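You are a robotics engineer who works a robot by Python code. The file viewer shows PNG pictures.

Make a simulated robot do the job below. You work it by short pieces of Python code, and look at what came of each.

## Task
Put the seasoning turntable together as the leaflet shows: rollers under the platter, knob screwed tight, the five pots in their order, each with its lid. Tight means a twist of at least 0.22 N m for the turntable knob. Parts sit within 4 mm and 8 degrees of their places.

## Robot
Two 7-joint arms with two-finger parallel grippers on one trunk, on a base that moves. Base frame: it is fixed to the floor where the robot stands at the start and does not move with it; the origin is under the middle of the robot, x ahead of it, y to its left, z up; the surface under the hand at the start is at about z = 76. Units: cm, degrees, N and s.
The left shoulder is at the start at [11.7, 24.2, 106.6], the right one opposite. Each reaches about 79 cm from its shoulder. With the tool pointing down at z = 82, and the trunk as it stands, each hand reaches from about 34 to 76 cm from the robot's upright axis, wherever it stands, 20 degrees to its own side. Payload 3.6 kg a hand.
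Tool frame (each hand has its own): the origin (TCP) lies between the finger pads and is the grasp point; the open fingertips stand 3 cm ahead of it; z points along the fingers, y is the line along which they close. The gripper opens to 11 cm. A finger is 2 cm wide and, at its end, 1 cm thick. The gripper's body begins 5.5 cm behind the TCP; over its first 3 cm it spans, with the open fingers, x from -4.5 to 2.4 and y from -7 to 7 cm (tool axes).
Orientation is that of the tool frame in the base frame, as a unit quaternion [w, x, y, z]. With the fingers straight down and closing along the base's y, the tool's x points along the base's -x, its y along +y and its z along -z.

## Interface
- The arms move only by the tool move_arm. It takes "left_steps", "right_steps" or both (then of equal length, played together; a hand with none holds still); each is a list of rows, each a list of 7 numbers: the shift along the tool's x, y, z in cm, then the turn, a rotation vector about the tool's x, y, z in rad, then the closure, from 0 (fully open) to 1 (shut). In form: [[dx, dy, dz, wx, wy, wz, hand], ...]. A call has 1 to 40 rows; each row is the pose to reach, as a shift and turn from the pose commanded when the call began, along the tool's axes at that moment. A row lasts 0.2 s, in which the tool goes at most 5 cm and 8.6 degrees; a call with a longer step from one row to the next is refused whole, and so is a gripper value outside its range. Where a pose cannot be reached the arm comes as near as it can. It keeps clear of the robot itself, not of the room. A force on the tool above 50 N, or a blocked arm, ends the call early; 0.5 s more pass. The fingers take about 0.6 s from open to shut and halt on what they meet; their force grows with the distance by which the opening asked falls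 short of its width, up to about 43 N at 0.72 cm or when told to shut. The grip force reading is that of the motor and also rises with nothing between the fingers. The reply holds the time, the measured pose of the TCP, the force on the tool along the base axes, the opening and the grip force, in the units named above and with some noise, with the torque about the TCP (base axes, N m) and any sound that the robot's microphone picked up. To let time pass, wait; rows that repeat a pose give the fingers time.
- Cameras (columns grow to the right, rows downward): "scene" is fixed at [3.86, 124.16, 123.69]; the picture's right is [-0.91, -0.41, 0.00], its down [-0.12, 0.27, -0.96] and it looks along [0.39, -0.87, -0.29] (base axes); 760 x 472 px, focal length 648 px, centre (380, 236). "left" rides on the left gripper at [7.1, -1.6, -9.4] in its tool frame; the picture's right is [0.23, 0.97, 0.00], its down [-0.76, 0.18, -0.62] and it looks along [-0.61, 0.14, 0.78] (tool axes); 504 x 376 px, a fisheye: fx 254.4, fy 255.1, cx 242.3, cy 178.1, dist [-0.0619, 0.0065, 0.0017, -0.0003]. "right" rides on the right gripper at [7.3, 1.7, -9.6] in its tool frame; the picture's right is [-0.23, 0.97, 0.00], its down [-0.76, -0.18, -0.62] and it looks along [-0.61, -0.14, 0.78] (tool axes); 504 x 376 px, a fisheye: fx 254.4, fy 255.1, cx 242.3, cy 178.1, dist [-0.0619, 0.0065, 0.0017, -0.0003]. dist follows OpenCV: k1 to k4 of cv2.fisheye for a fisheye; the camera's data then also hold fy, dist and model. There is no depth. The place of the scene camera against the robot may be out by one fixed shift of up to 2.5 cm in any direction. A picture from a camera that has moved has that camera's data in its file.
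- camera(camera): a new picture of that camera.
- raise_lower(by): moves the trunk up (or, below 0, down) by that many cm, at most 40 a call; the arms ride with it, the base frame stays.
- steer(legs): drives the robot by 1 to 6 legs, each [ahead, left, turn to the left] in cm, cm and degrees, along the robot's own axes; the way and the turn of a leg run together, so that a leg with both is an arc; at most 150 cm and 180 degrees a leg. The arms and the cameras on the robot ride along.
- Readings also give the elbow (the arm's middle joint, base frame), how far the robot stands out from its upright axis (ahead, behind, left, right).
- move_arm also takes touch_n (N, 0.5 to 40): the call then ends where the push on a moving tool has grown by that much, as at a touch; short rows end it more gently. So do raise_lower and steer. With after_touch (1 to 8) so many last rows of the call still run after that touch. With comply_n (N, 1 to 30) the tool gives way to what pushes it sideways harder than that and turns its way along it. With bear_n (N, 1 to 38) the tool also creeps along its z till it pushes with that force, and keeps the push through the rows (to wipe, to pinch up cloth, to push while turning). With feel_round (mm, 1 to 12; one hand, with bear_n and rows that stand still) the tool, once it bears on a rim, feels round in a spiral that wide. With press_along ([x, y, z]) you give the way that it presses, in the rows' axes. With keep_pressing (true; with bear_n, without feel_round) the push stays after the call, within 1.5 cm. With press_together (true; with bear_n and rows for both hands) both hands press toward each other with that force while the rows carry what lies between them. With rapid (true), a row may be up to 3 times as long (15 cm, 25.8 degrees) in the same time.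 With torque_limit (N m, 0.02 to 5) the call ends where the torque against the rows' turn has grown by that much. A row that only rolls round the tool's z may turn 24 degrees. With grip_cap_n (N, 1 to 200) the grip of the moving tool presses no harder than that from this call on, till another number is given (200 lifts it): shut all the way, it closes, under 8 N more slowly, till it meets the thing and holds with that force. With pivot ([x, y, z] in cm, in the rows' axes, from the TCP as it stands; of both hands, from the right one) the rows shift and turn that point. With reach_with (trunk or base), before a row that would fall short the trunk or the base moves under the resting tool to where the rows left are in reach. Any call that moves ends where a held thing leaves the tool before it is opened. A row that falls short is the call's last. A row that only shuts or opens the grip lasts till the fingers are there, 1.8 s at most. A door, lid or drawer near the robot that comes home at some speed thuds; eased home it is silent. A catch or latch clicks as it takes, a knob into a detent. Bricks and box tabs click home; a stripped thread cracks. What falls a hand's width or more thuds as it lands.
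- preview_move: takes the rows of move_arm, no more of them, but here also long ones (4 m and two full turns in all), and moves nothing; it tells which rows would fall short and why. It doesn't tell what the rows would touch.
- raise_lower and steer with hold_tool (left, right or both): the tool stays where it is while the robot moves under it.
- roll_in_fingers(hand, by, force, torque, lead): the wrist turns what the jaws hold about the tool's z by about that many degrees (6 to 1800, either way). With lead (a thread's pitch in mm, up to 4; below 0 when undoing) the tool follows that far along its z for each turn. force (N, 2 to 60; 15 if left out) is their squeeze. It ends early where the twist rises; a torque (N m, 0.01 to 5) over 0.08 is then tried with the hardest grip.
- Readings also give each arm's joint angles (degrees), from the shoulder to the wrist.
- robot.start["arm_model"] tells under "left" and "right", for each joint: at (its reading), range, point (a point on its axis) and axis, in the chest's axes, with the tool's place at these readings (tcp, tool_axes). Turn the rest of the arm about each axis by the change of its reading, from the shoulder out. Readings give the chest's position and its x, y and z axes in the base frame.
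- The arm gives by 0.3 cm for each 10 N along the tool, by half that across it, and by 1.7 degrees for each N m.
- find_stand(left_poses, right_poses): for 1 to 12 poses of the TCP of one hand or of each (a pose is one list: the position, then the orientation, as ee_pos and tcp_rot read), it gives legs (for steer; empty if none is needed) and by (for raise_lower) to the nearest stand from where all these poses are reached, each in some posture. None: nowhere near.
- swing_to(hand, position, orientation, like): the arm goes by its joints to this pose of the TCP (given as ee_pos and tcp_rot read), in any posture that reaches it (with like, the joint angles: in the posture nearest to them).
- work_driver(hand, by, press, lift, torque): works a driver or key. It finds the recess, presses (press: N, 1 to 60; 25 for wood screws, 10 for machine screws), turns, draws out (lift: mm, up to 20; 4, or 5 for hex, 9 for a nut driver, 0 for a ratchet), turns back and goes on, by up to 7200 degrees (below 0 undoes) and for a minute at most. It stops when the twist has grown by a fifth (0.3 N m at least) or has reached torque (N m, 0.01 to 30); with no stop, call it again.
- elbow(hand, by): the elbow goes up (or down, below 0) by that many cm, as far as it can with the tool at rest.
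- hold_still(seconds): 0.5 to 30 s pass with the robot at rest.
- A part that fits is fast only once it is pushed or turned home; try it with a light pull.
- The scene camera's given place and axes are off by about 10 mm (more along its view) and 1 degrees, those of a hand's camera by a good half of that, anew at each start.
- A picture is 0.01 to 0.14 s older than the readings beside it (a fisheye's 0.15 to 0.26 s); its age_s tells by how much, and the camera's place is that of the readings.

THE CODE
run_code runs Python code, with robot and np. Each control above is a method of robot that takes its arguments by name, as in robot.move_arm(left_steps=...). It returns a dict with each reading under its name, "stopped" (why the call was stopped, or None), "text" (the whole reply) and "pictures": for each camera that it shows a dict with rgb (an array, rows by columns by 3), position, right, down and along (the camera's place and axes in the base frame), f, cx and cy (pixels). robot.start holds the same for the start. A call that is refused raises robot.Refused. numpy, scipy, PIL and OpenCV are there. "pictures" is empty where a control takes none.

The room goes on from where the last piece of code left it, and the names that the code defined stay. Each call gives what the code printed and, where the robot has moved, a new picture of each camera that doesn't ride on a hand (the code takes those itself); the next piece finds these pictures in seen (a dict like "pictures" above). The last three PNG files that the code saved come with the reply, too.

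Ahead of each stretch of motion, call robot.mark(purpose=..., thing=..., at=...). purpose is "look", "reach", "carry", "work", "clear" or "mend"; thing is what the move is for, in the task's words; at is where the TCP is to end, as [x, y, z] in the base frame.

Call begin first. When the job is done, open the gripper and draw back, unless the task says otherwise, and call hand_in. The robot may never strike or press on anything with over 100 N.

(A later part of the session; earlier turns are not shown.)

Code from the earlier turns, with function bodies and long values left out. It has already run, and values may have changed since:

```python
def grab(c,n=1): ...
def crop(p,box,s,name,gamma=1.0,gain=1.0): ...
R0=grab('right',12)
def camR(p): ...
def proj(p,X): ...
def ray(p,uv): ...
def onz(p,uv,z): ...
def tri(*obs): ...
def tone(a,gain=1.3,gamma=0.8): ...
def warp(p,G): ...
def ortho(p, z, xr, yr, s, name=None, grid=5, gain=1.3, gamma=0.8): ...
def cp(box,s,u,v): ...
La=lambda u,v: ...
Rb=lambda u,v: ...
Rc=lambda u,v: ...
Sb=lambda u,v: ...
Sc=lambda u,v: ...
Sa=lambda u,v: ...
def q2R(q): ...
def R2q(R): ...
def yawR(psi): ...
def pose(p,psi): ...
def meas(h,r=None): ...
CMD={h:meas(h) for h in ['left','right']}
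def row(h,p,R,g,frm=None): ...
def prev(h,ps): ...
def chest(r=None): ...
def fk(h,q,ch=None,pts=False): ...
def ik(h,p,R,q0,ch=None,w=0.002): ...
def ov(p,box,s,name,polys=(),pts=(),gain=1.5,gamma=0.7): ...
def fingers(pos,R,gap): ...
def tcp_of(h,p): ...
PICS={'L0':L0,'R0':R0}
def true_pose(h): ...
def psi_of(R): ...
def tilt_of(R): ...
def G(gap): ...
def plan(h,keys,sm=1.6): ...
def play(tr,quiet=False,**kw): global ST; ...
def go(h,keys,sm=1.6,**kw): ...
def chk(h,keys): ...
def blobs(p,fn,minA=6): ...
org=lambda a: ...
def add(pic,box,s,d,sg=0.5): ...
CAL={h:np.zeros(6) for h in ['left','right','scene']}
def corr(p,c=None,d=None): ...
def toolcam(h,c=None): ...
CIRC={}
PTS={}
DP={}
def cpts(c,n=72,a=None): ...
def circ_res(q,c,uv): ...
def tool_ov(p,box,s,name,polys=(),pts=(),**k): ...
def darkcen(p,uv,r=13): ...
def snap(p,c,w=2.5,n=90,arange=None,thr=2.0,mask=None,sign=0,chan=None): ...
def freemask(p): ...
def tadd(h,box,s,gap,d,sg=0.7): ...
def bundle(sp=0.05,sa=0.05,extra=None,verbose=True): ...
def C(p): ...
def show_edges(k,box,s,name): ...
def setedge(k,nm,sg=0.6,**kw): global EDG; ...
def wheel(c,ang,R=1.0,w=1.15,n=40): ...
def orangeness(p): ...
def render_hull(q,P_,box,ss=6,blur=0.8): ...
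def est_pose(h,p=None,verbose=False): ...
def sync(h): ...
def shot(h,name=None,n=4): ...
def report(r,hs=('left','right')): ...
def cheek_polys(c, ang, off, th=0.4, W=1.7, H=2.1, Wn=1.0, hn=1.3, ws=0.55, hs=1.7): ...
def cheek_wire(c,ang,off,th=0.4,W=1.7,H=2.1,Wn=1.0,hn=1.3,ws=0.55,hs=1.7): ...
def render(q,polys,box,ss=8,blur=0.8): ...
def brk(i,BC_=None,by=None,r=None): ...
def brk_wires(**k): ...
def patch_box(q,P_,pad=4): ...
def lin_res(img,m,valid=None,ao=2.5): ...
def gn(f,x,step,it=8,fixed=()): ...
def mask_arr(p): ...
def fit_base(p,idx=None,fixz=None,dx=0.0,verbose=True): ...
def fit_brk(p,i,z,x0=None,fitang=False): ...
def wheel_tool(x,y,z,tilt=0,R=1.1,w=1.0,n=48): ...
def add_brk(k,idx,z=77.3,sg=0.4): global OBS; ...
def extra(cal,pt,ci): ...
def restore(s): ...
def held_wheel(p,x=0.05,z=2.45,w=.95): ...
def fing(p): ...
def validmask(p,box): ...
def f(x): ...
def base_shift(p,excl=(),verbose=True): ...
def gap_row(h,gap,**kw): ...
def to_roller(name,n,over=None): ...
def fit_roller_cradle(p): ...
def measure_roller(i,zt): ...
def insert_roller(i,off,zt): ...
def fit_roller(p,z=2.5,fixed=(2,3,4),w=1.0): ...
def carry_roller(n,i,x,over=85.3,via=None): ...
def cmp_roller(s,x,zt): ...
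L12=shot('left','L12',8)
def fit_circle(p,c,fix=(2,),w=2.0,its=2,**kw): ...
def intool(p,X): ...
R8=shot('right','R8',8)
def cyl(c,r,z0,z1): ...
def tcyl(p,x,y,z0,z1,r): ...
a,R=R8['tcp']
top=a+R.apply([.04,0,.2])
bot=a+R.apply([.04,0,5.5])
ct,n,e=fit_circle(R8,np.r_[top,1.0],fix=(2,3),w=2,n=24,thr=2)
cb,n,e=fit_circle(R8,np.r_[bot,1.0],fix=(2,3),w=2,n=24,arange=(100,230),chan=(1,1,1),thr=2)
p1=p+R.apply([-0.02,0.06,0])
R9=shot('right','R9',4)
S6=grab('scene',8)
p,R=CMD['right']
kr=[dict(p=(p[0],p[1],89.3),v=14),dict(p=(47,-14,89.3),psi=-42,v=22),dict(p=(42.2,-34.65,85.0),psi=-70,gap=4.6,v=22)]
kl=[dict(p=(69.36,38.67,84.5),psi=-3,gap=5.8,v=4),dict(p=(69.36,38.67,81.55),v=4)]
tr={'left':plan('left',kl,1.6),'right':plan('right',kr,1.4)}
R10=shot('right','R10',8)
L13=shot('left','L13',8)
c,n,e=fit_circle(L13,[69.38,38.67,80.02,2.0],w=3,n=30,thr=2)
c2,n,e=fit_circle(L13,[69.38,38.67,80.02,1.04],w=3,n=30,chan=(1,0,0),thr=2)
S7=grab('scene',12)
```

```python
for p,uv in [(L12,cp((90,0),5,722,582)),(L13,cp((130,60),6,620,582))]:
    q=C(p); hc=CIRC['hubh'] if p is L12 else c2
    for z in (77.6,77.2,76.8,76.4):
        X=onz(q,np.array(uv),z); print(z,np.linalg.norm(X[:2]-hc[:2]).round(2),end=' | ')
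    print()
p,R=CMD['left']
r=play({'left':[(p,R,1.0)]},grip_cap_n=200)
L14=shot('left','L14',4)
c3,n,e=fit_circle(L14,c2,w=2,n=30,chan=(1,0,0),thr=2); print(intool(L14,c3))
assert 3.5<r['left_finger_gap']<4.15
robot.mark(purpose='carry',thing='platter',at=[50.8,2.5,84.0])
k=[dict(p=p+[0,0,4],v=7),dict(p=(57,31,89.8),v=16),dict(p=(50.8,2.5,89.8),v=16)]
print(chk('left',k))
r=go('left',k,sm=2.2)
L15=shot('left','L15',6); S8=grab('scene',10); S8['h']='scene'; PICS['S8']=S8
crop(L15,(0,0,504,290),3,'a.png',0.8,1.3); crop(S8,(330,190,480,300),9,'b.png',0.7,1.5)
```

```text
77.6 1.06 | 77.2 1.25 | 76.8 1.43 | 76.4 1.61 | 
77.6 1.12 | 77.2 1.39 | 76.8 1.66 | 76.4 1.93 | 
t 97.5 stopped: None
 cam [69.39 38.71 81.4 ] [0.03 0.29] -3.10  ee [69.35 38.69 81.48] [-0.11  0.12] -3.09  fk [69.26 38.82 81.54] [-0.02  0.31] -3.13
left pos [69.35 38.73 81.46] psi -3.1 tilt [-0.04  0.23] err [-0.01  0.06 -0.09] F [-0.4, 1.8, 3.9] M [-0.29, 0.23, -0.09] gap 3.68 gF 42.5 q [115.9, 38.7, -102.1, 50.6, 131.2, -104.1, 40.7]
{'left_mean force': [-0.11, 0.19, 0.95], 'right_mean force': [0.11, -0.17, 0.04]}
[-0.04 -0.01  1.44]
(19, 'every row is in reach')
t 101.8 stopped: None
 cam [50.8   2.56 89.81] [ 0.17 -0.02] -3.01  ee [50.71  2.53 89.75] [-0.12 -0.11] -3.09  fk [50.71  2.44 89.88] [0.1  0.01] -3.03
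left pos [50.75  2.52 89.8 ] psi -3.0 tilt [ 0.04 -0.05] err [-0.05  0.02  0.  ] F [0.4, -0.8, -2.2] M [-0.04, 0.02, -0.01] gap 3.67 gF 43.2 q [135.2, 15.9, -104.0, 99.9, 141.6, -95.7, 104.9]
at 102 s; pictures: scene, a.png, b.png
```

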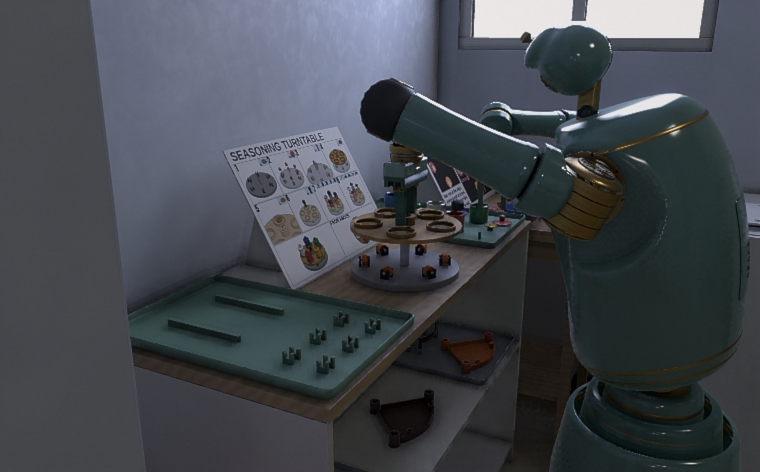

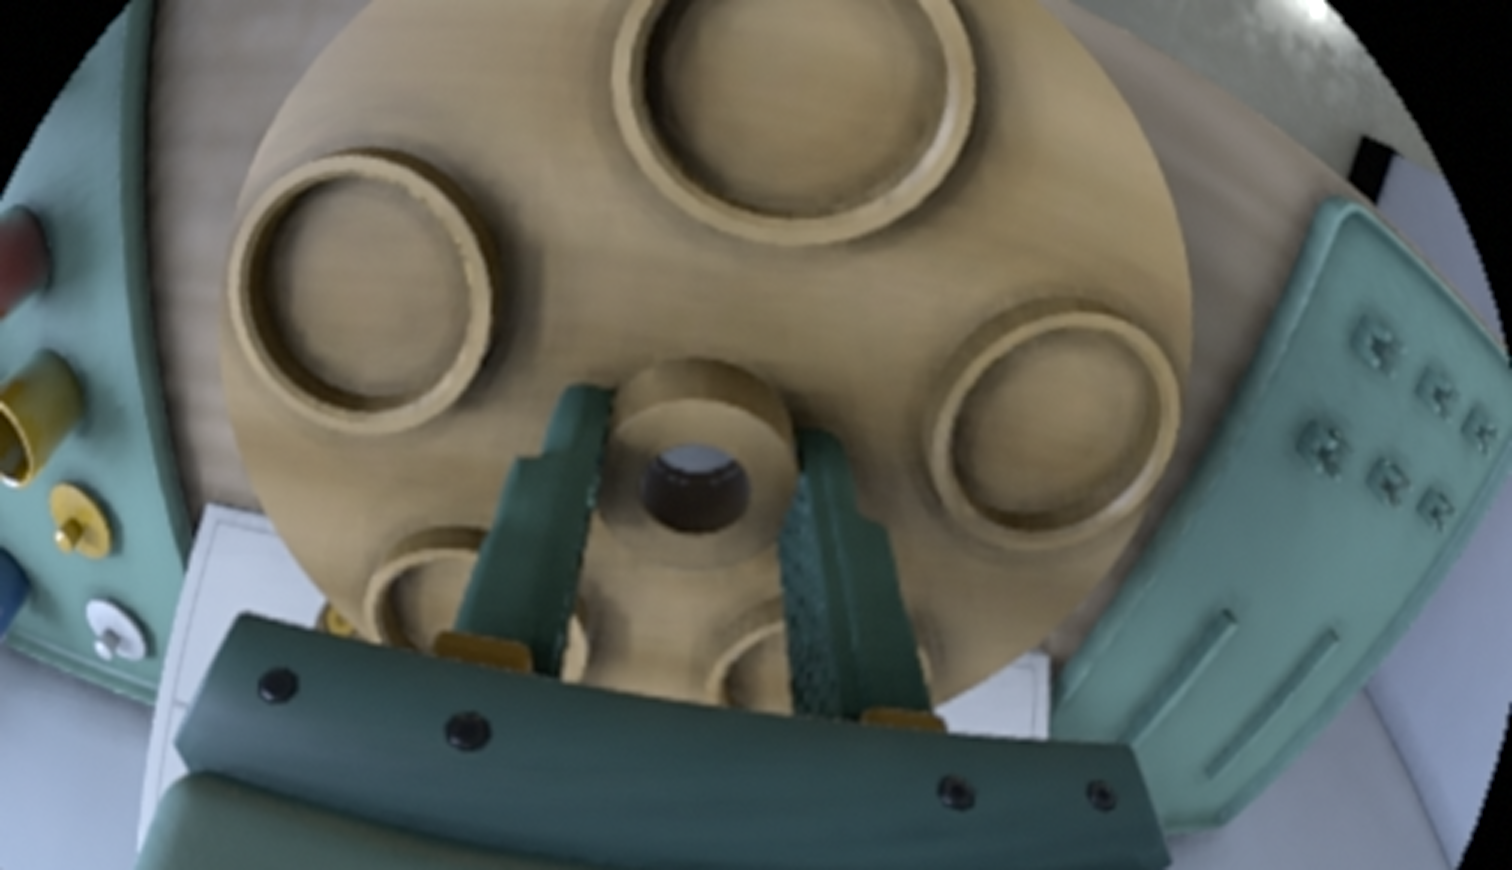

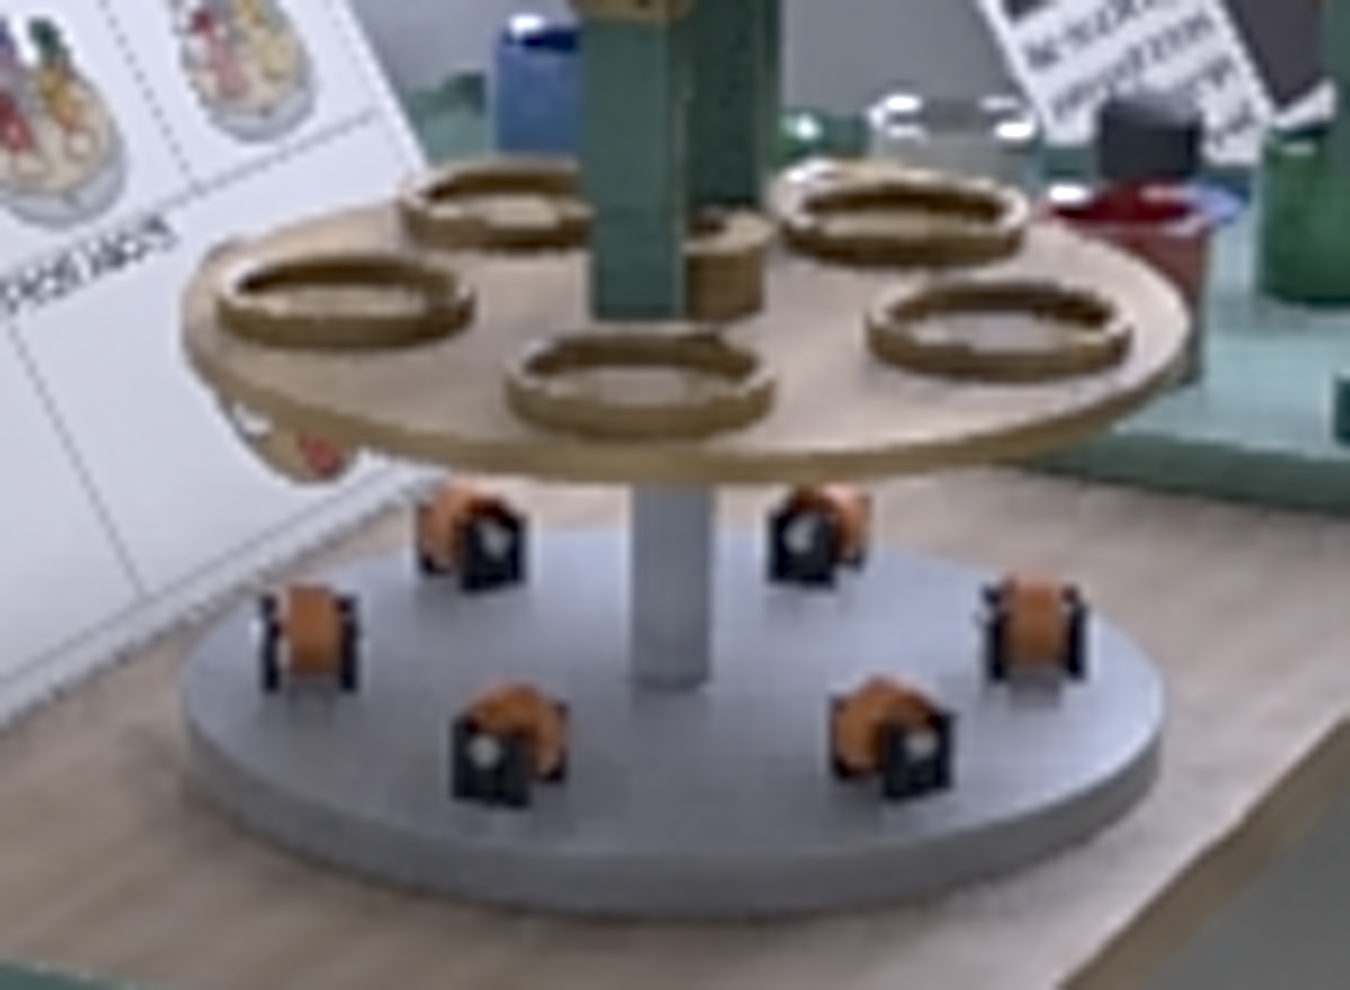

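```python
a,R=L15['tcp']
cp_,n,e=fit_circle(L15,np.r_[a+R.apply([-.04,0,3.28]),11.5],fix=(3,),w=3,n=90,chan=(-1,0,1),thr=3,mask=freemask(L15)); print('platter',cp_,n,e,intool(L15,cp_))
ch,n,e=fit_circle(L15,np.r_[a+R.apply([-.04,0,1.44]),1.05],w=2,n=30,thr=2); print('hole',intool(L15,ch),ch)
print('BR',proj(C(L15),PTS['BR']),cp((0,0),3,207,505),'BL',proj(C(L15),PTS['BL']),cp((0,0),3,1050,654))
p,R=CMD['left']; p1=np.array([50.8,2.5,0])-R.apply([-.04,0,0])
r=go('left',[dict(p=(p1[0]+.02,p1[1],87.1),v=4)],sm=1.5)
L16=shot('left','L16',10); S9=grab('scene',10); S9['h']='scene'; PICS['S9']=S9
a,R=L16['tcp']
ov(C(L16),(200,130,265,195),18,'a.png',[cpts(np.r_[a+R.apply([-.04,0,1.44]),1.05]),cpts(np.r_[a+R.apply([-.04,0,4.0]),1.05]),(cpts([50.78,2.46,83.85,.36]),(0,255,255)),(cpts([50.78,2.46,82.7,1.0]),(0,255,255))],gain=2.5)
crop(L16,(200,130,265,195),18,'b.png',0.7,2.5)
```

```text
platter [50.79  2.48 86.53 11.5 ] 39 0.12 [-0.05 -0.04  3.27]
hole [-0.04 -0.    1.44] [50.79  2.52 88.36  1.04]
BR [ 68.85 167.  ] (68.66666666666667, 168.0) BL [349.23 217.79] (349.6666666666667, 217.66666666666666)
t 103.1 stopped: None
 cam [50.78  2.41 87.01] [0.2 0. ] -2.99  ee [50.74  2.48 87.07] [-0.   -0.11] -3.09  fk [50.78  2.44 87.17] [ 0.06 -0.02] -2.88
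left pos [50.76  2.44 87.07] psi -3.0 tilt [ 0.09 -0.05] err [-0.02 -0.06 -0.03] F [0.3, 0.0, -3.5] M [0.04, 0.01, -0.02] gap 3.67 gF 42.7 q [132.2, 15.8, -105.2, 100.9, 137.2, -93.0, 105.1]
at 103 s; pictures: scene, a.png, b.png
```

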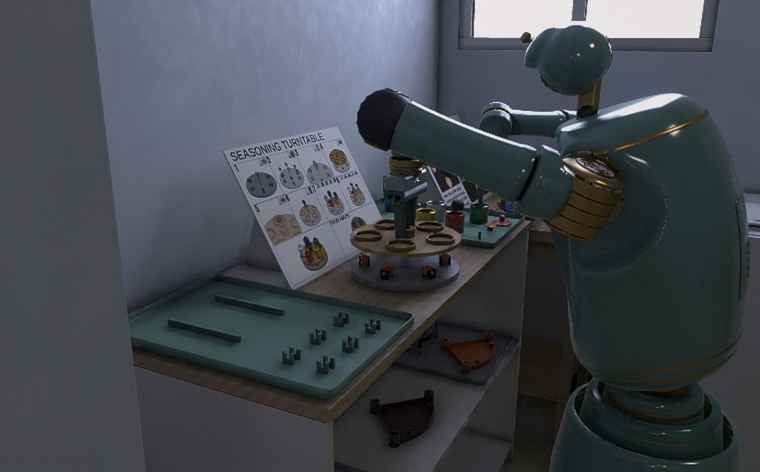

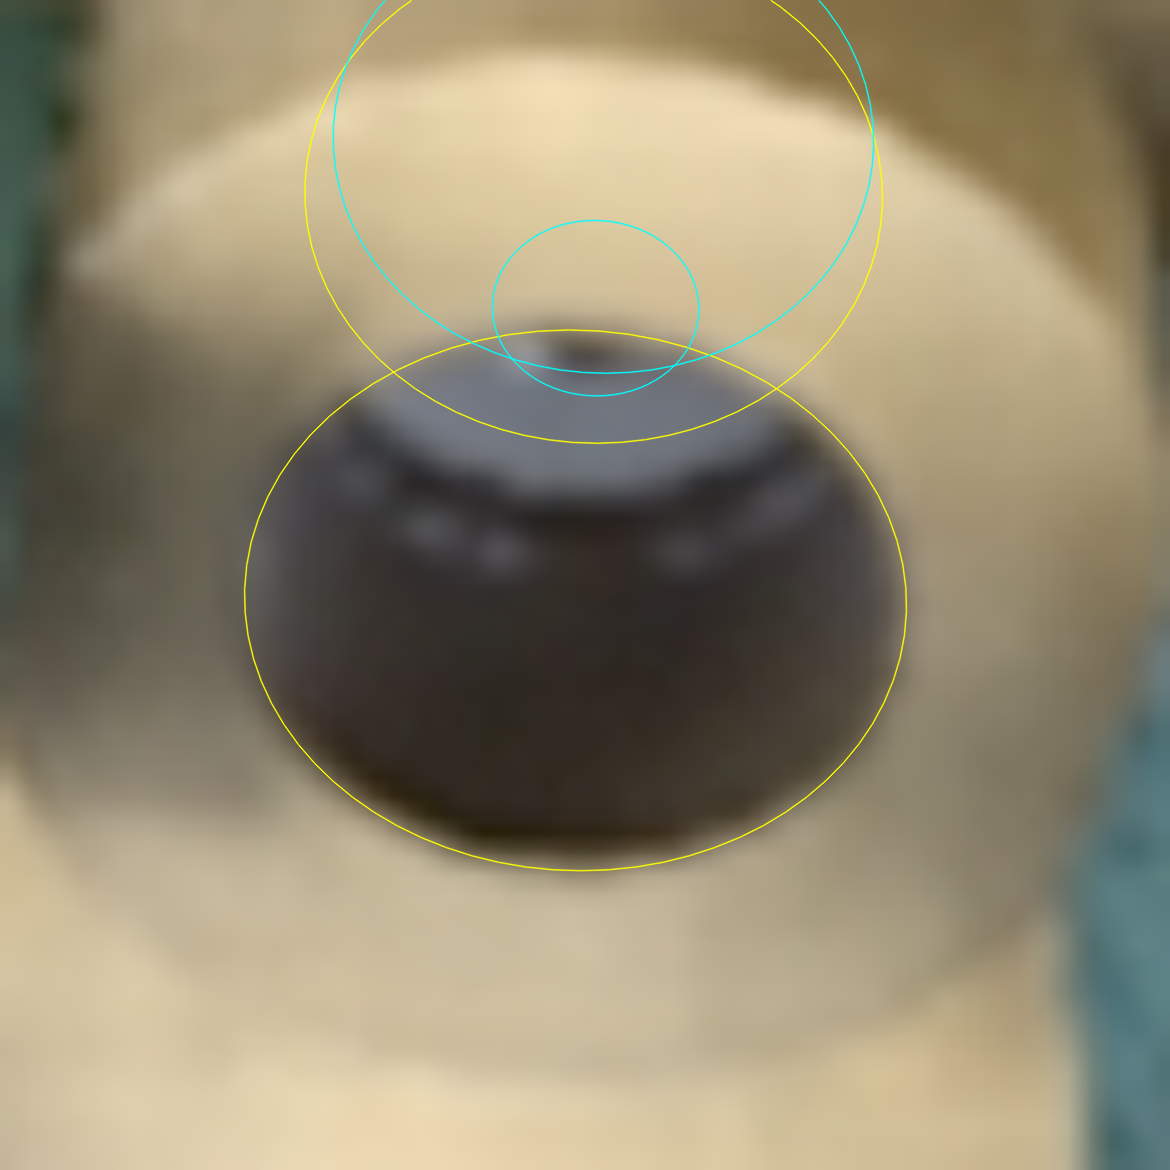

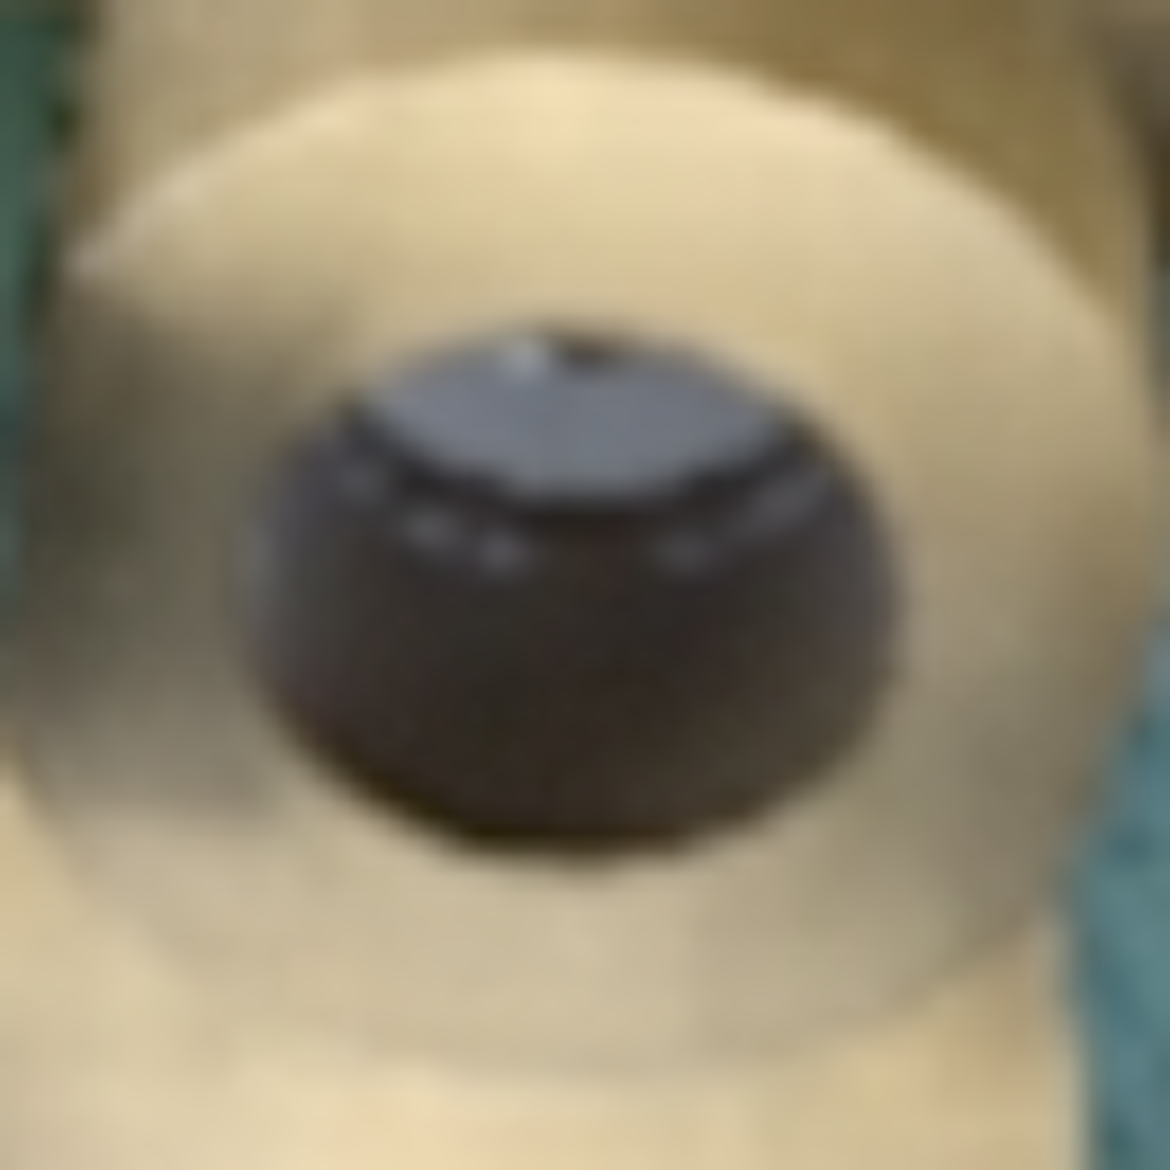

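```python
p,R=CMD['left']
r=go('left',[dict(p=(p[0],p[1]-.02,85.8),v=1.5),dict(p=(p[0],p[1]-.02,84.5),v=2.3),dict(p=(p[0],p[1]-.02,83.4),v=1.3)],sm=1.0,touch_n=6)
L17=shot('left','L17',6); S10=grab('scene',10); S10['h']='scene'
crop(L17,(150,80,320,230),8,'a.png',0.7,1.6); crop(S10,(330,190,480,300),9,'b.png',0.7,1.5)
```

```text
t 106.2 stopped: stopped in row 13 (left hand): the force on the tool changed by as much as was asked; the commanded pose now lies on the row's line, as far along as the tool got
 cam [50.85  2.4  83.95] [0.09 0.21] -3.09  ee [50.95  2.49 83.92] [0.12 0.11] -2.98  fk [50.8   2.43 84.03] [0.03 0.1 ] -2.97
left pos [50.88  2.44 83.96] psi -3.0 tilt [0.09 0.15] err [ 0.1  -0.04  0.56] F [0.4, -0.6, -1.0] M [0.09, 0.05, 0.02] gap 3.67 gF 42.5 q [128.7, 15.5, -106.7, 101.6, 132.2, -90.2, 105.2]
{'stopped in row 13 (left hand)': "the force on the tool changed by as much as was asked; the commanded pose now lies on the row's line, as far along as the tool got"}
at 106 s; pictures: scene, a.png, b.png
```

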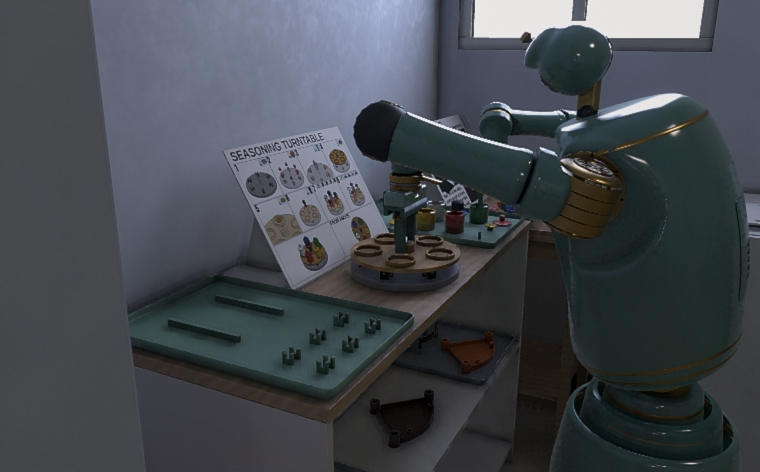

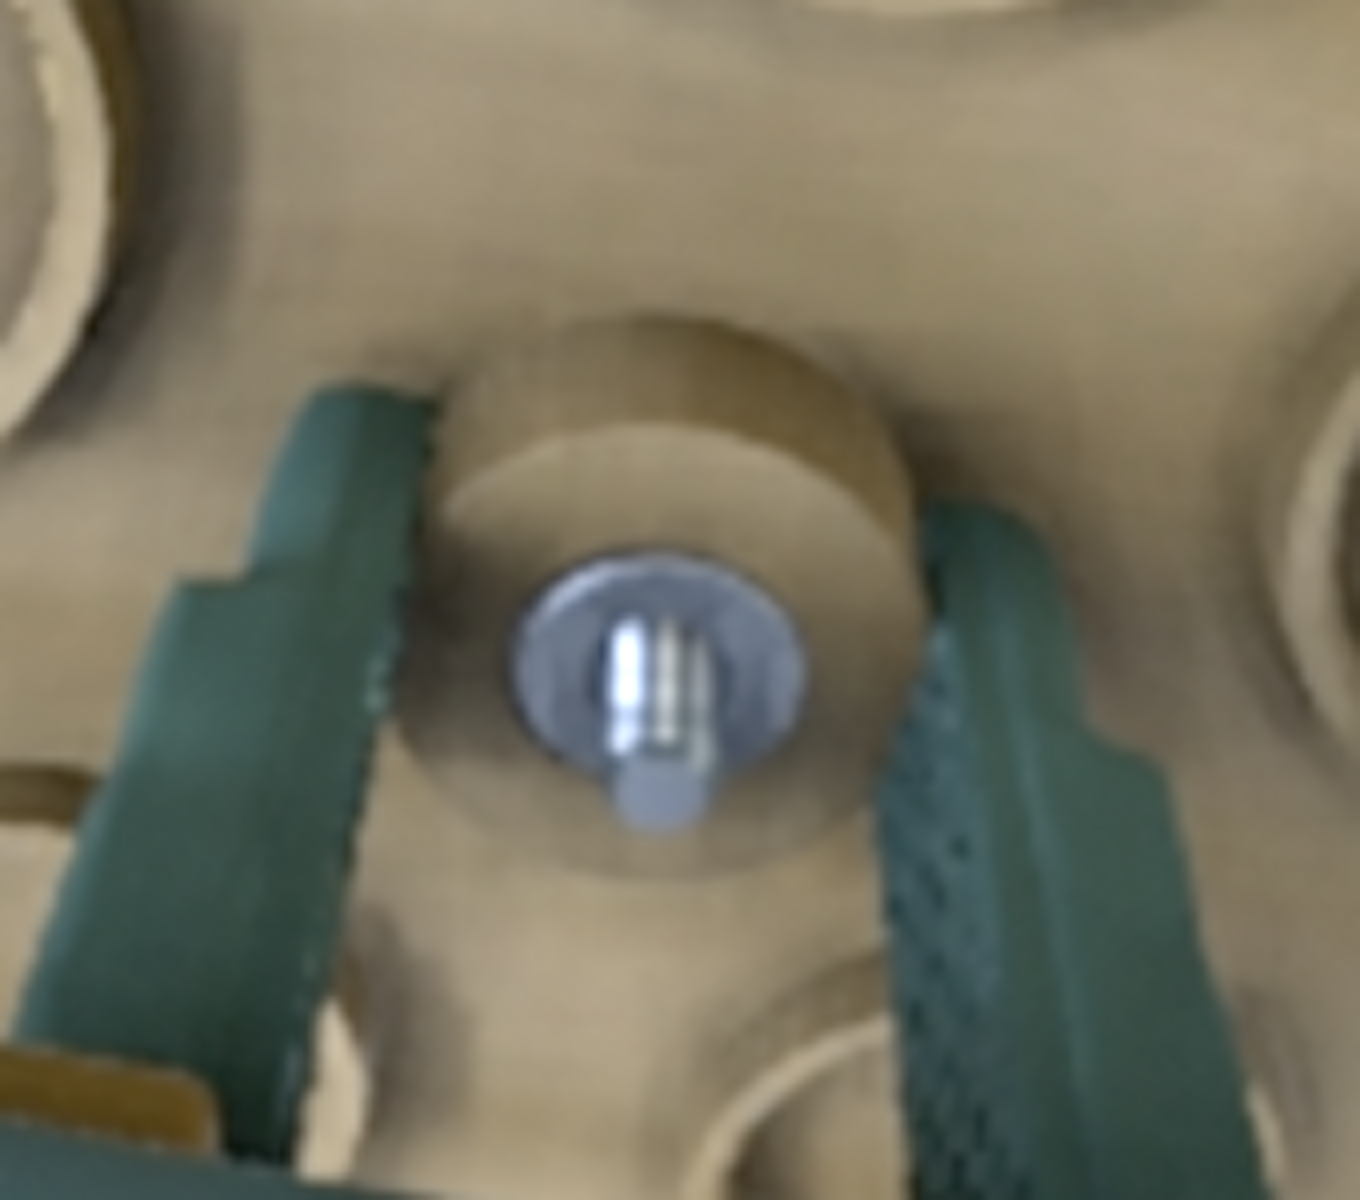

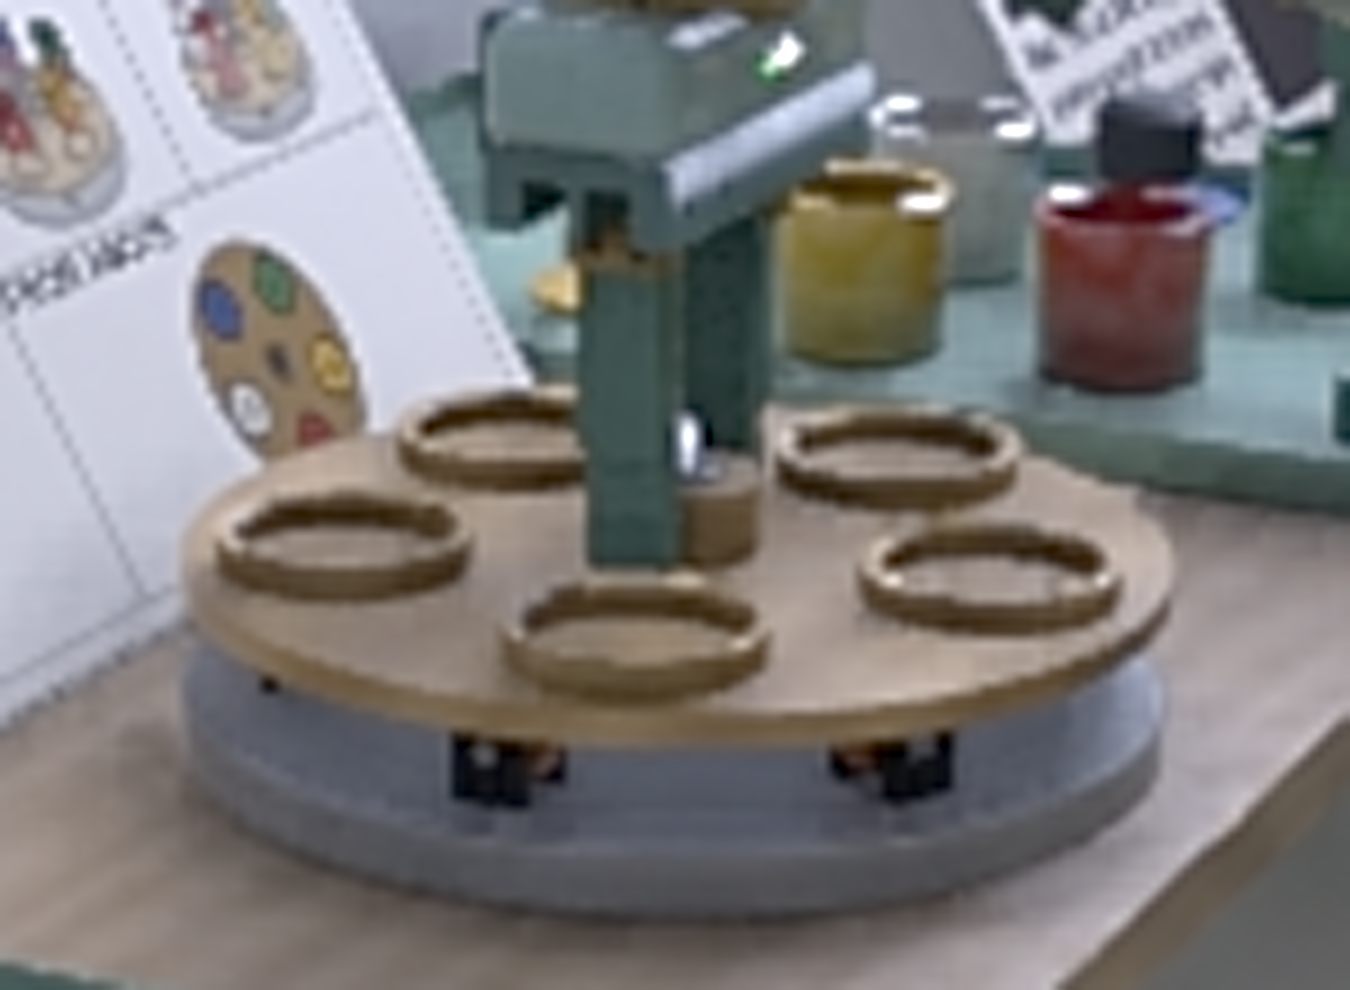

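```python
add('R10',(0,0),3,dict(wash=(744,354),redp=(1150,274),yelp=(1362,332)))
setedge('R10','washo',w=2.5,n=20,chan=(-1,0,0.5),thr=5)
sd=bundle(sp=0.08,sa=0.08,extra=extra,verbose=False)
print(CAL,DP['R10']); print(CIRC['washo'],sd[3]['washo'],PTS['wash'],PTS['redp'],PTS['yelp'])
w=CIRC['washo']
ov(C('S0'),(475,212,505,240),30,'a.png',[cpts(w),cpts([w[0],w[1],76.2,.6])])
crop(R10,(325,140,400,230),12,'b.png',0.6,2.0)
crop(R0,(140,120,190,170),18,'c.png',0.6,2.0)
```

```text
{'left': array([ 0.44, -0.23, -1.4 , -0.33,  0.56,  0.15]), 'right': array([-0.26, -0.2 , -0.22,  0.03, -0.28, -0.06]), 'scene': array([ 1.6 ,  0.37,  1.4 ,  0.1 ,  0.18, -0.21])} [-0.02  0.01 -0.06  0.   -0.01 -0.  ]
[ 42.23 -34.7   77.86   1.58] [0.06 0.1  0.18 0.01] [ 42.25 -34.71  77.74] [ 50.14 -29.77  81.06] [ 57.69 -29.12  80.99]
at 106 s; pictures: a.png, b.png, c.png
```

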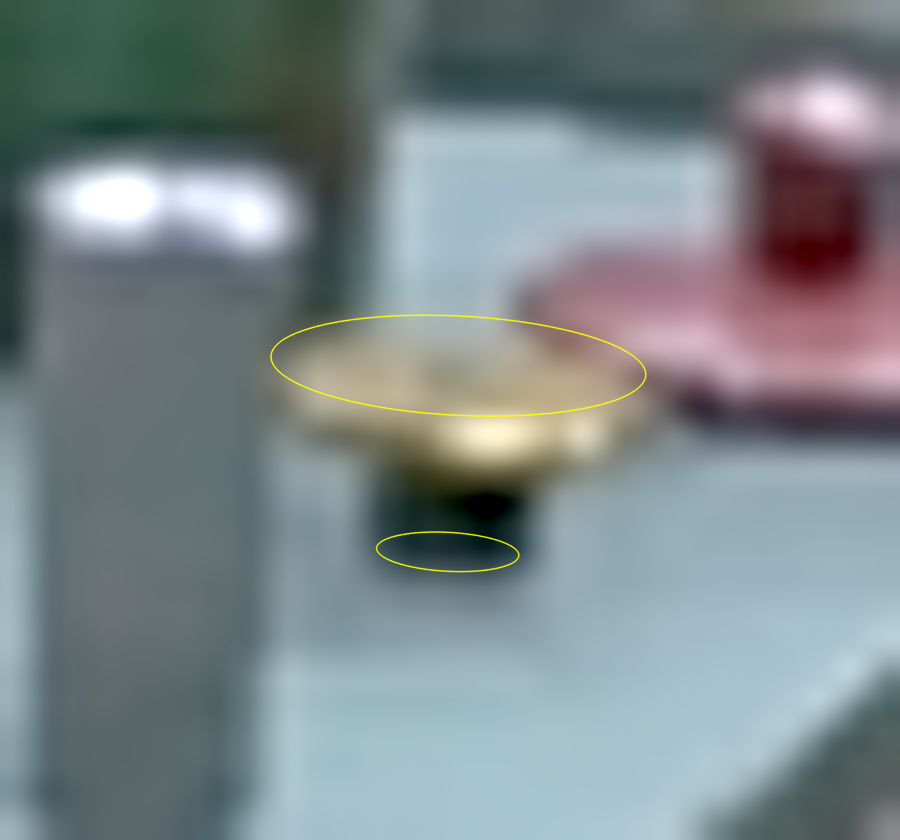

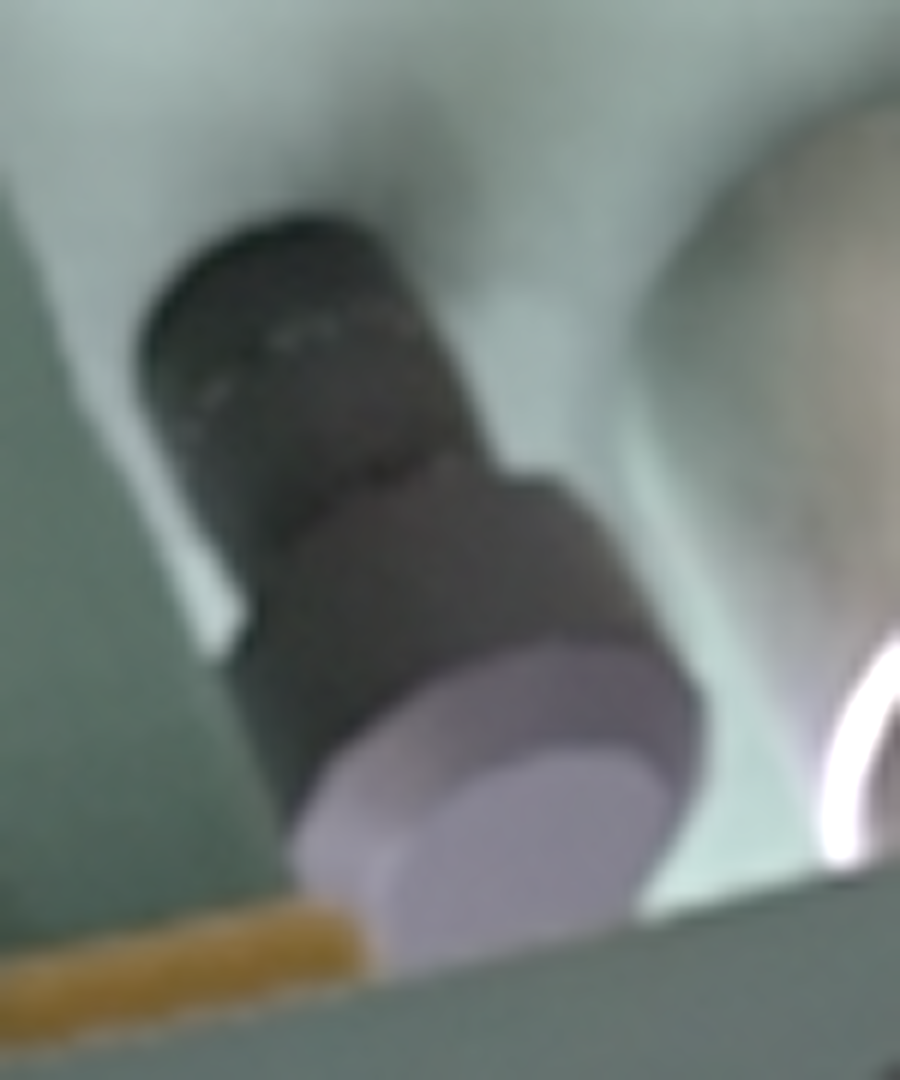

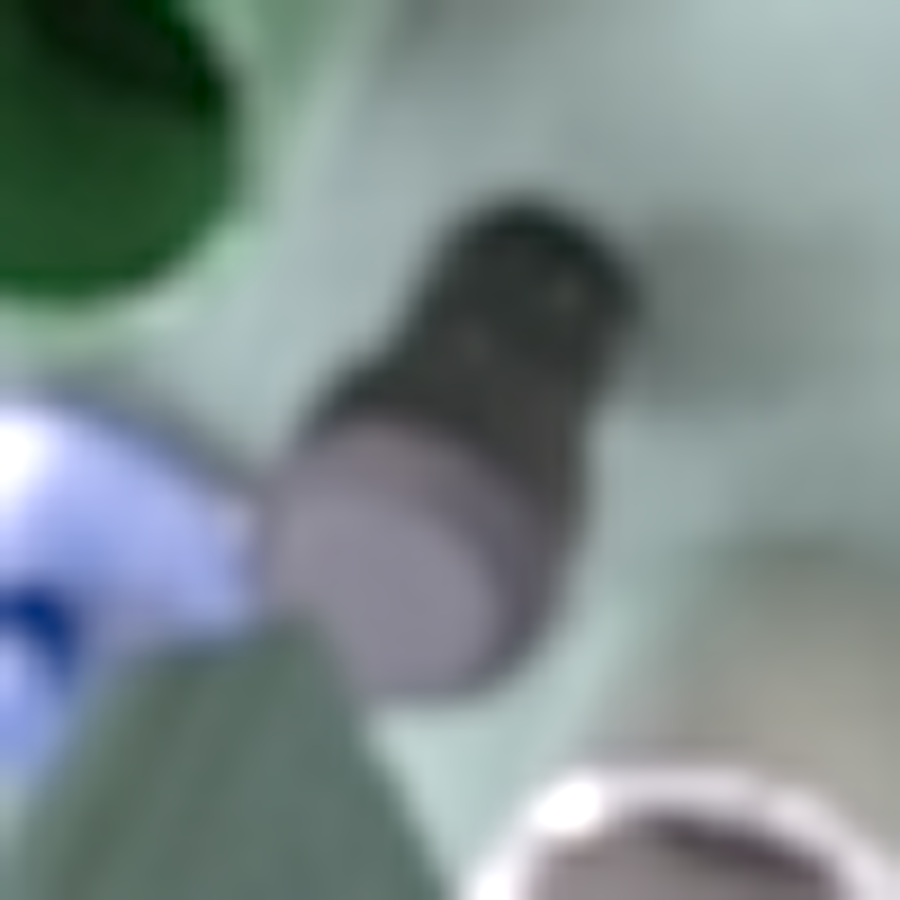

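```python
p,R=CMD['left']
robot.mark(purpose='clear',thing='platter',at=[50,30,99])
gap_row('left',5.8,quiet=True)
sync('right')
kl=[dict(p=(p[0],p[1],89.5),v=13),dict(p=(50,30,99),psi=-20,v=20)]
kr=[dict(p=(42.24,-34.69,82),v=3),dict(p=(42.24,-34.69,80.15),v=3)]
tr={'left':plan('left',kl,1.6),'right':plan('right',kr,1.4)}
robot.mark(purpose='reach',thing='washer',at=[42.24,-34.69,80.15])
r=play(tr)
R11=shot('right','R11',6); L18=shot('left','L18',8); S11=grab('scene',10); S11['h']='scene'; PICS['S11']=S11
c,n,e=fit_circle(R11,[42.24,-34.7,77.7,1.58],w=3,n=30,chan=(-1,0,.5),thr=5); print(c,n,e,intool(R11,c))
c,n,e=fit_circle(R11,[42.24,-34.7,77.7,1.58],fix=(3,),w=3,n=30,chan=(-1,0,.5),thr=5); print(c,n,e,intool(R11,c))
ov(C(R11),(170,90,330,210),8,'a.png',[cpts(c)]+fing(R11)); crop(L18,(0,0,300,260),4,'b.png',0.8,1.3)
ov(C(S11),(470,200,515,245),22,'c.png',fing(R11)+[cpts(c)])
```

```text
t 109.5 stopped: None
 cam [49.9  29.9  98.96] [-0.12 -0.13] -20.10  ee [49.77 29.93 98.82] [-0.4  -0.28] -20.03  fk [49.73 29.92 99.01] [-0.29 -0.15] -20.08
left pos [49.81 29.92 98.92] psi -20.1 tilt [-0.26 -0.19] err [-0.19 -0.08 -0.08] F [1.2, 0.1, -0.2] M [0.02, 0.0, 0.0] gap 5.78 gF 0.0 q [148.7, 58.8, -105.5, 108.1, 158.8, -125.9, 73.3]
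 cam [ 42.14 -34.68  80.13] [-0.    0.01] -69.94  ee [ 42.2  -34.72  80.1 ] [0. 0.] -70.05  fk [ 42.15 -34.7   80.23] [-0.   -0.07] -69.92
right pos [ 42.16 -34.7   80.14] psi -70.0 tilt [-0.   -0.01] err [-0.08 -0.01 -0.01] F [-0.1, 0.6, 0.2] M [-0.03, 0.03, -0.02] gap 4.56 gF 0.1 q [108.8, 82.5, -91.2, 132.2, -126.0, 107.0, -94.4]
[ 42.25 -34.78  77.7    1.59] 30 0.1 [-0.1   0.06  2.44]
[ 42.24 -34.72  77.79   1.58] 30 0.1 [-0.04  0.07  2.35]
at 110 s; pictures: scene, a.png, b.png, c.png
```

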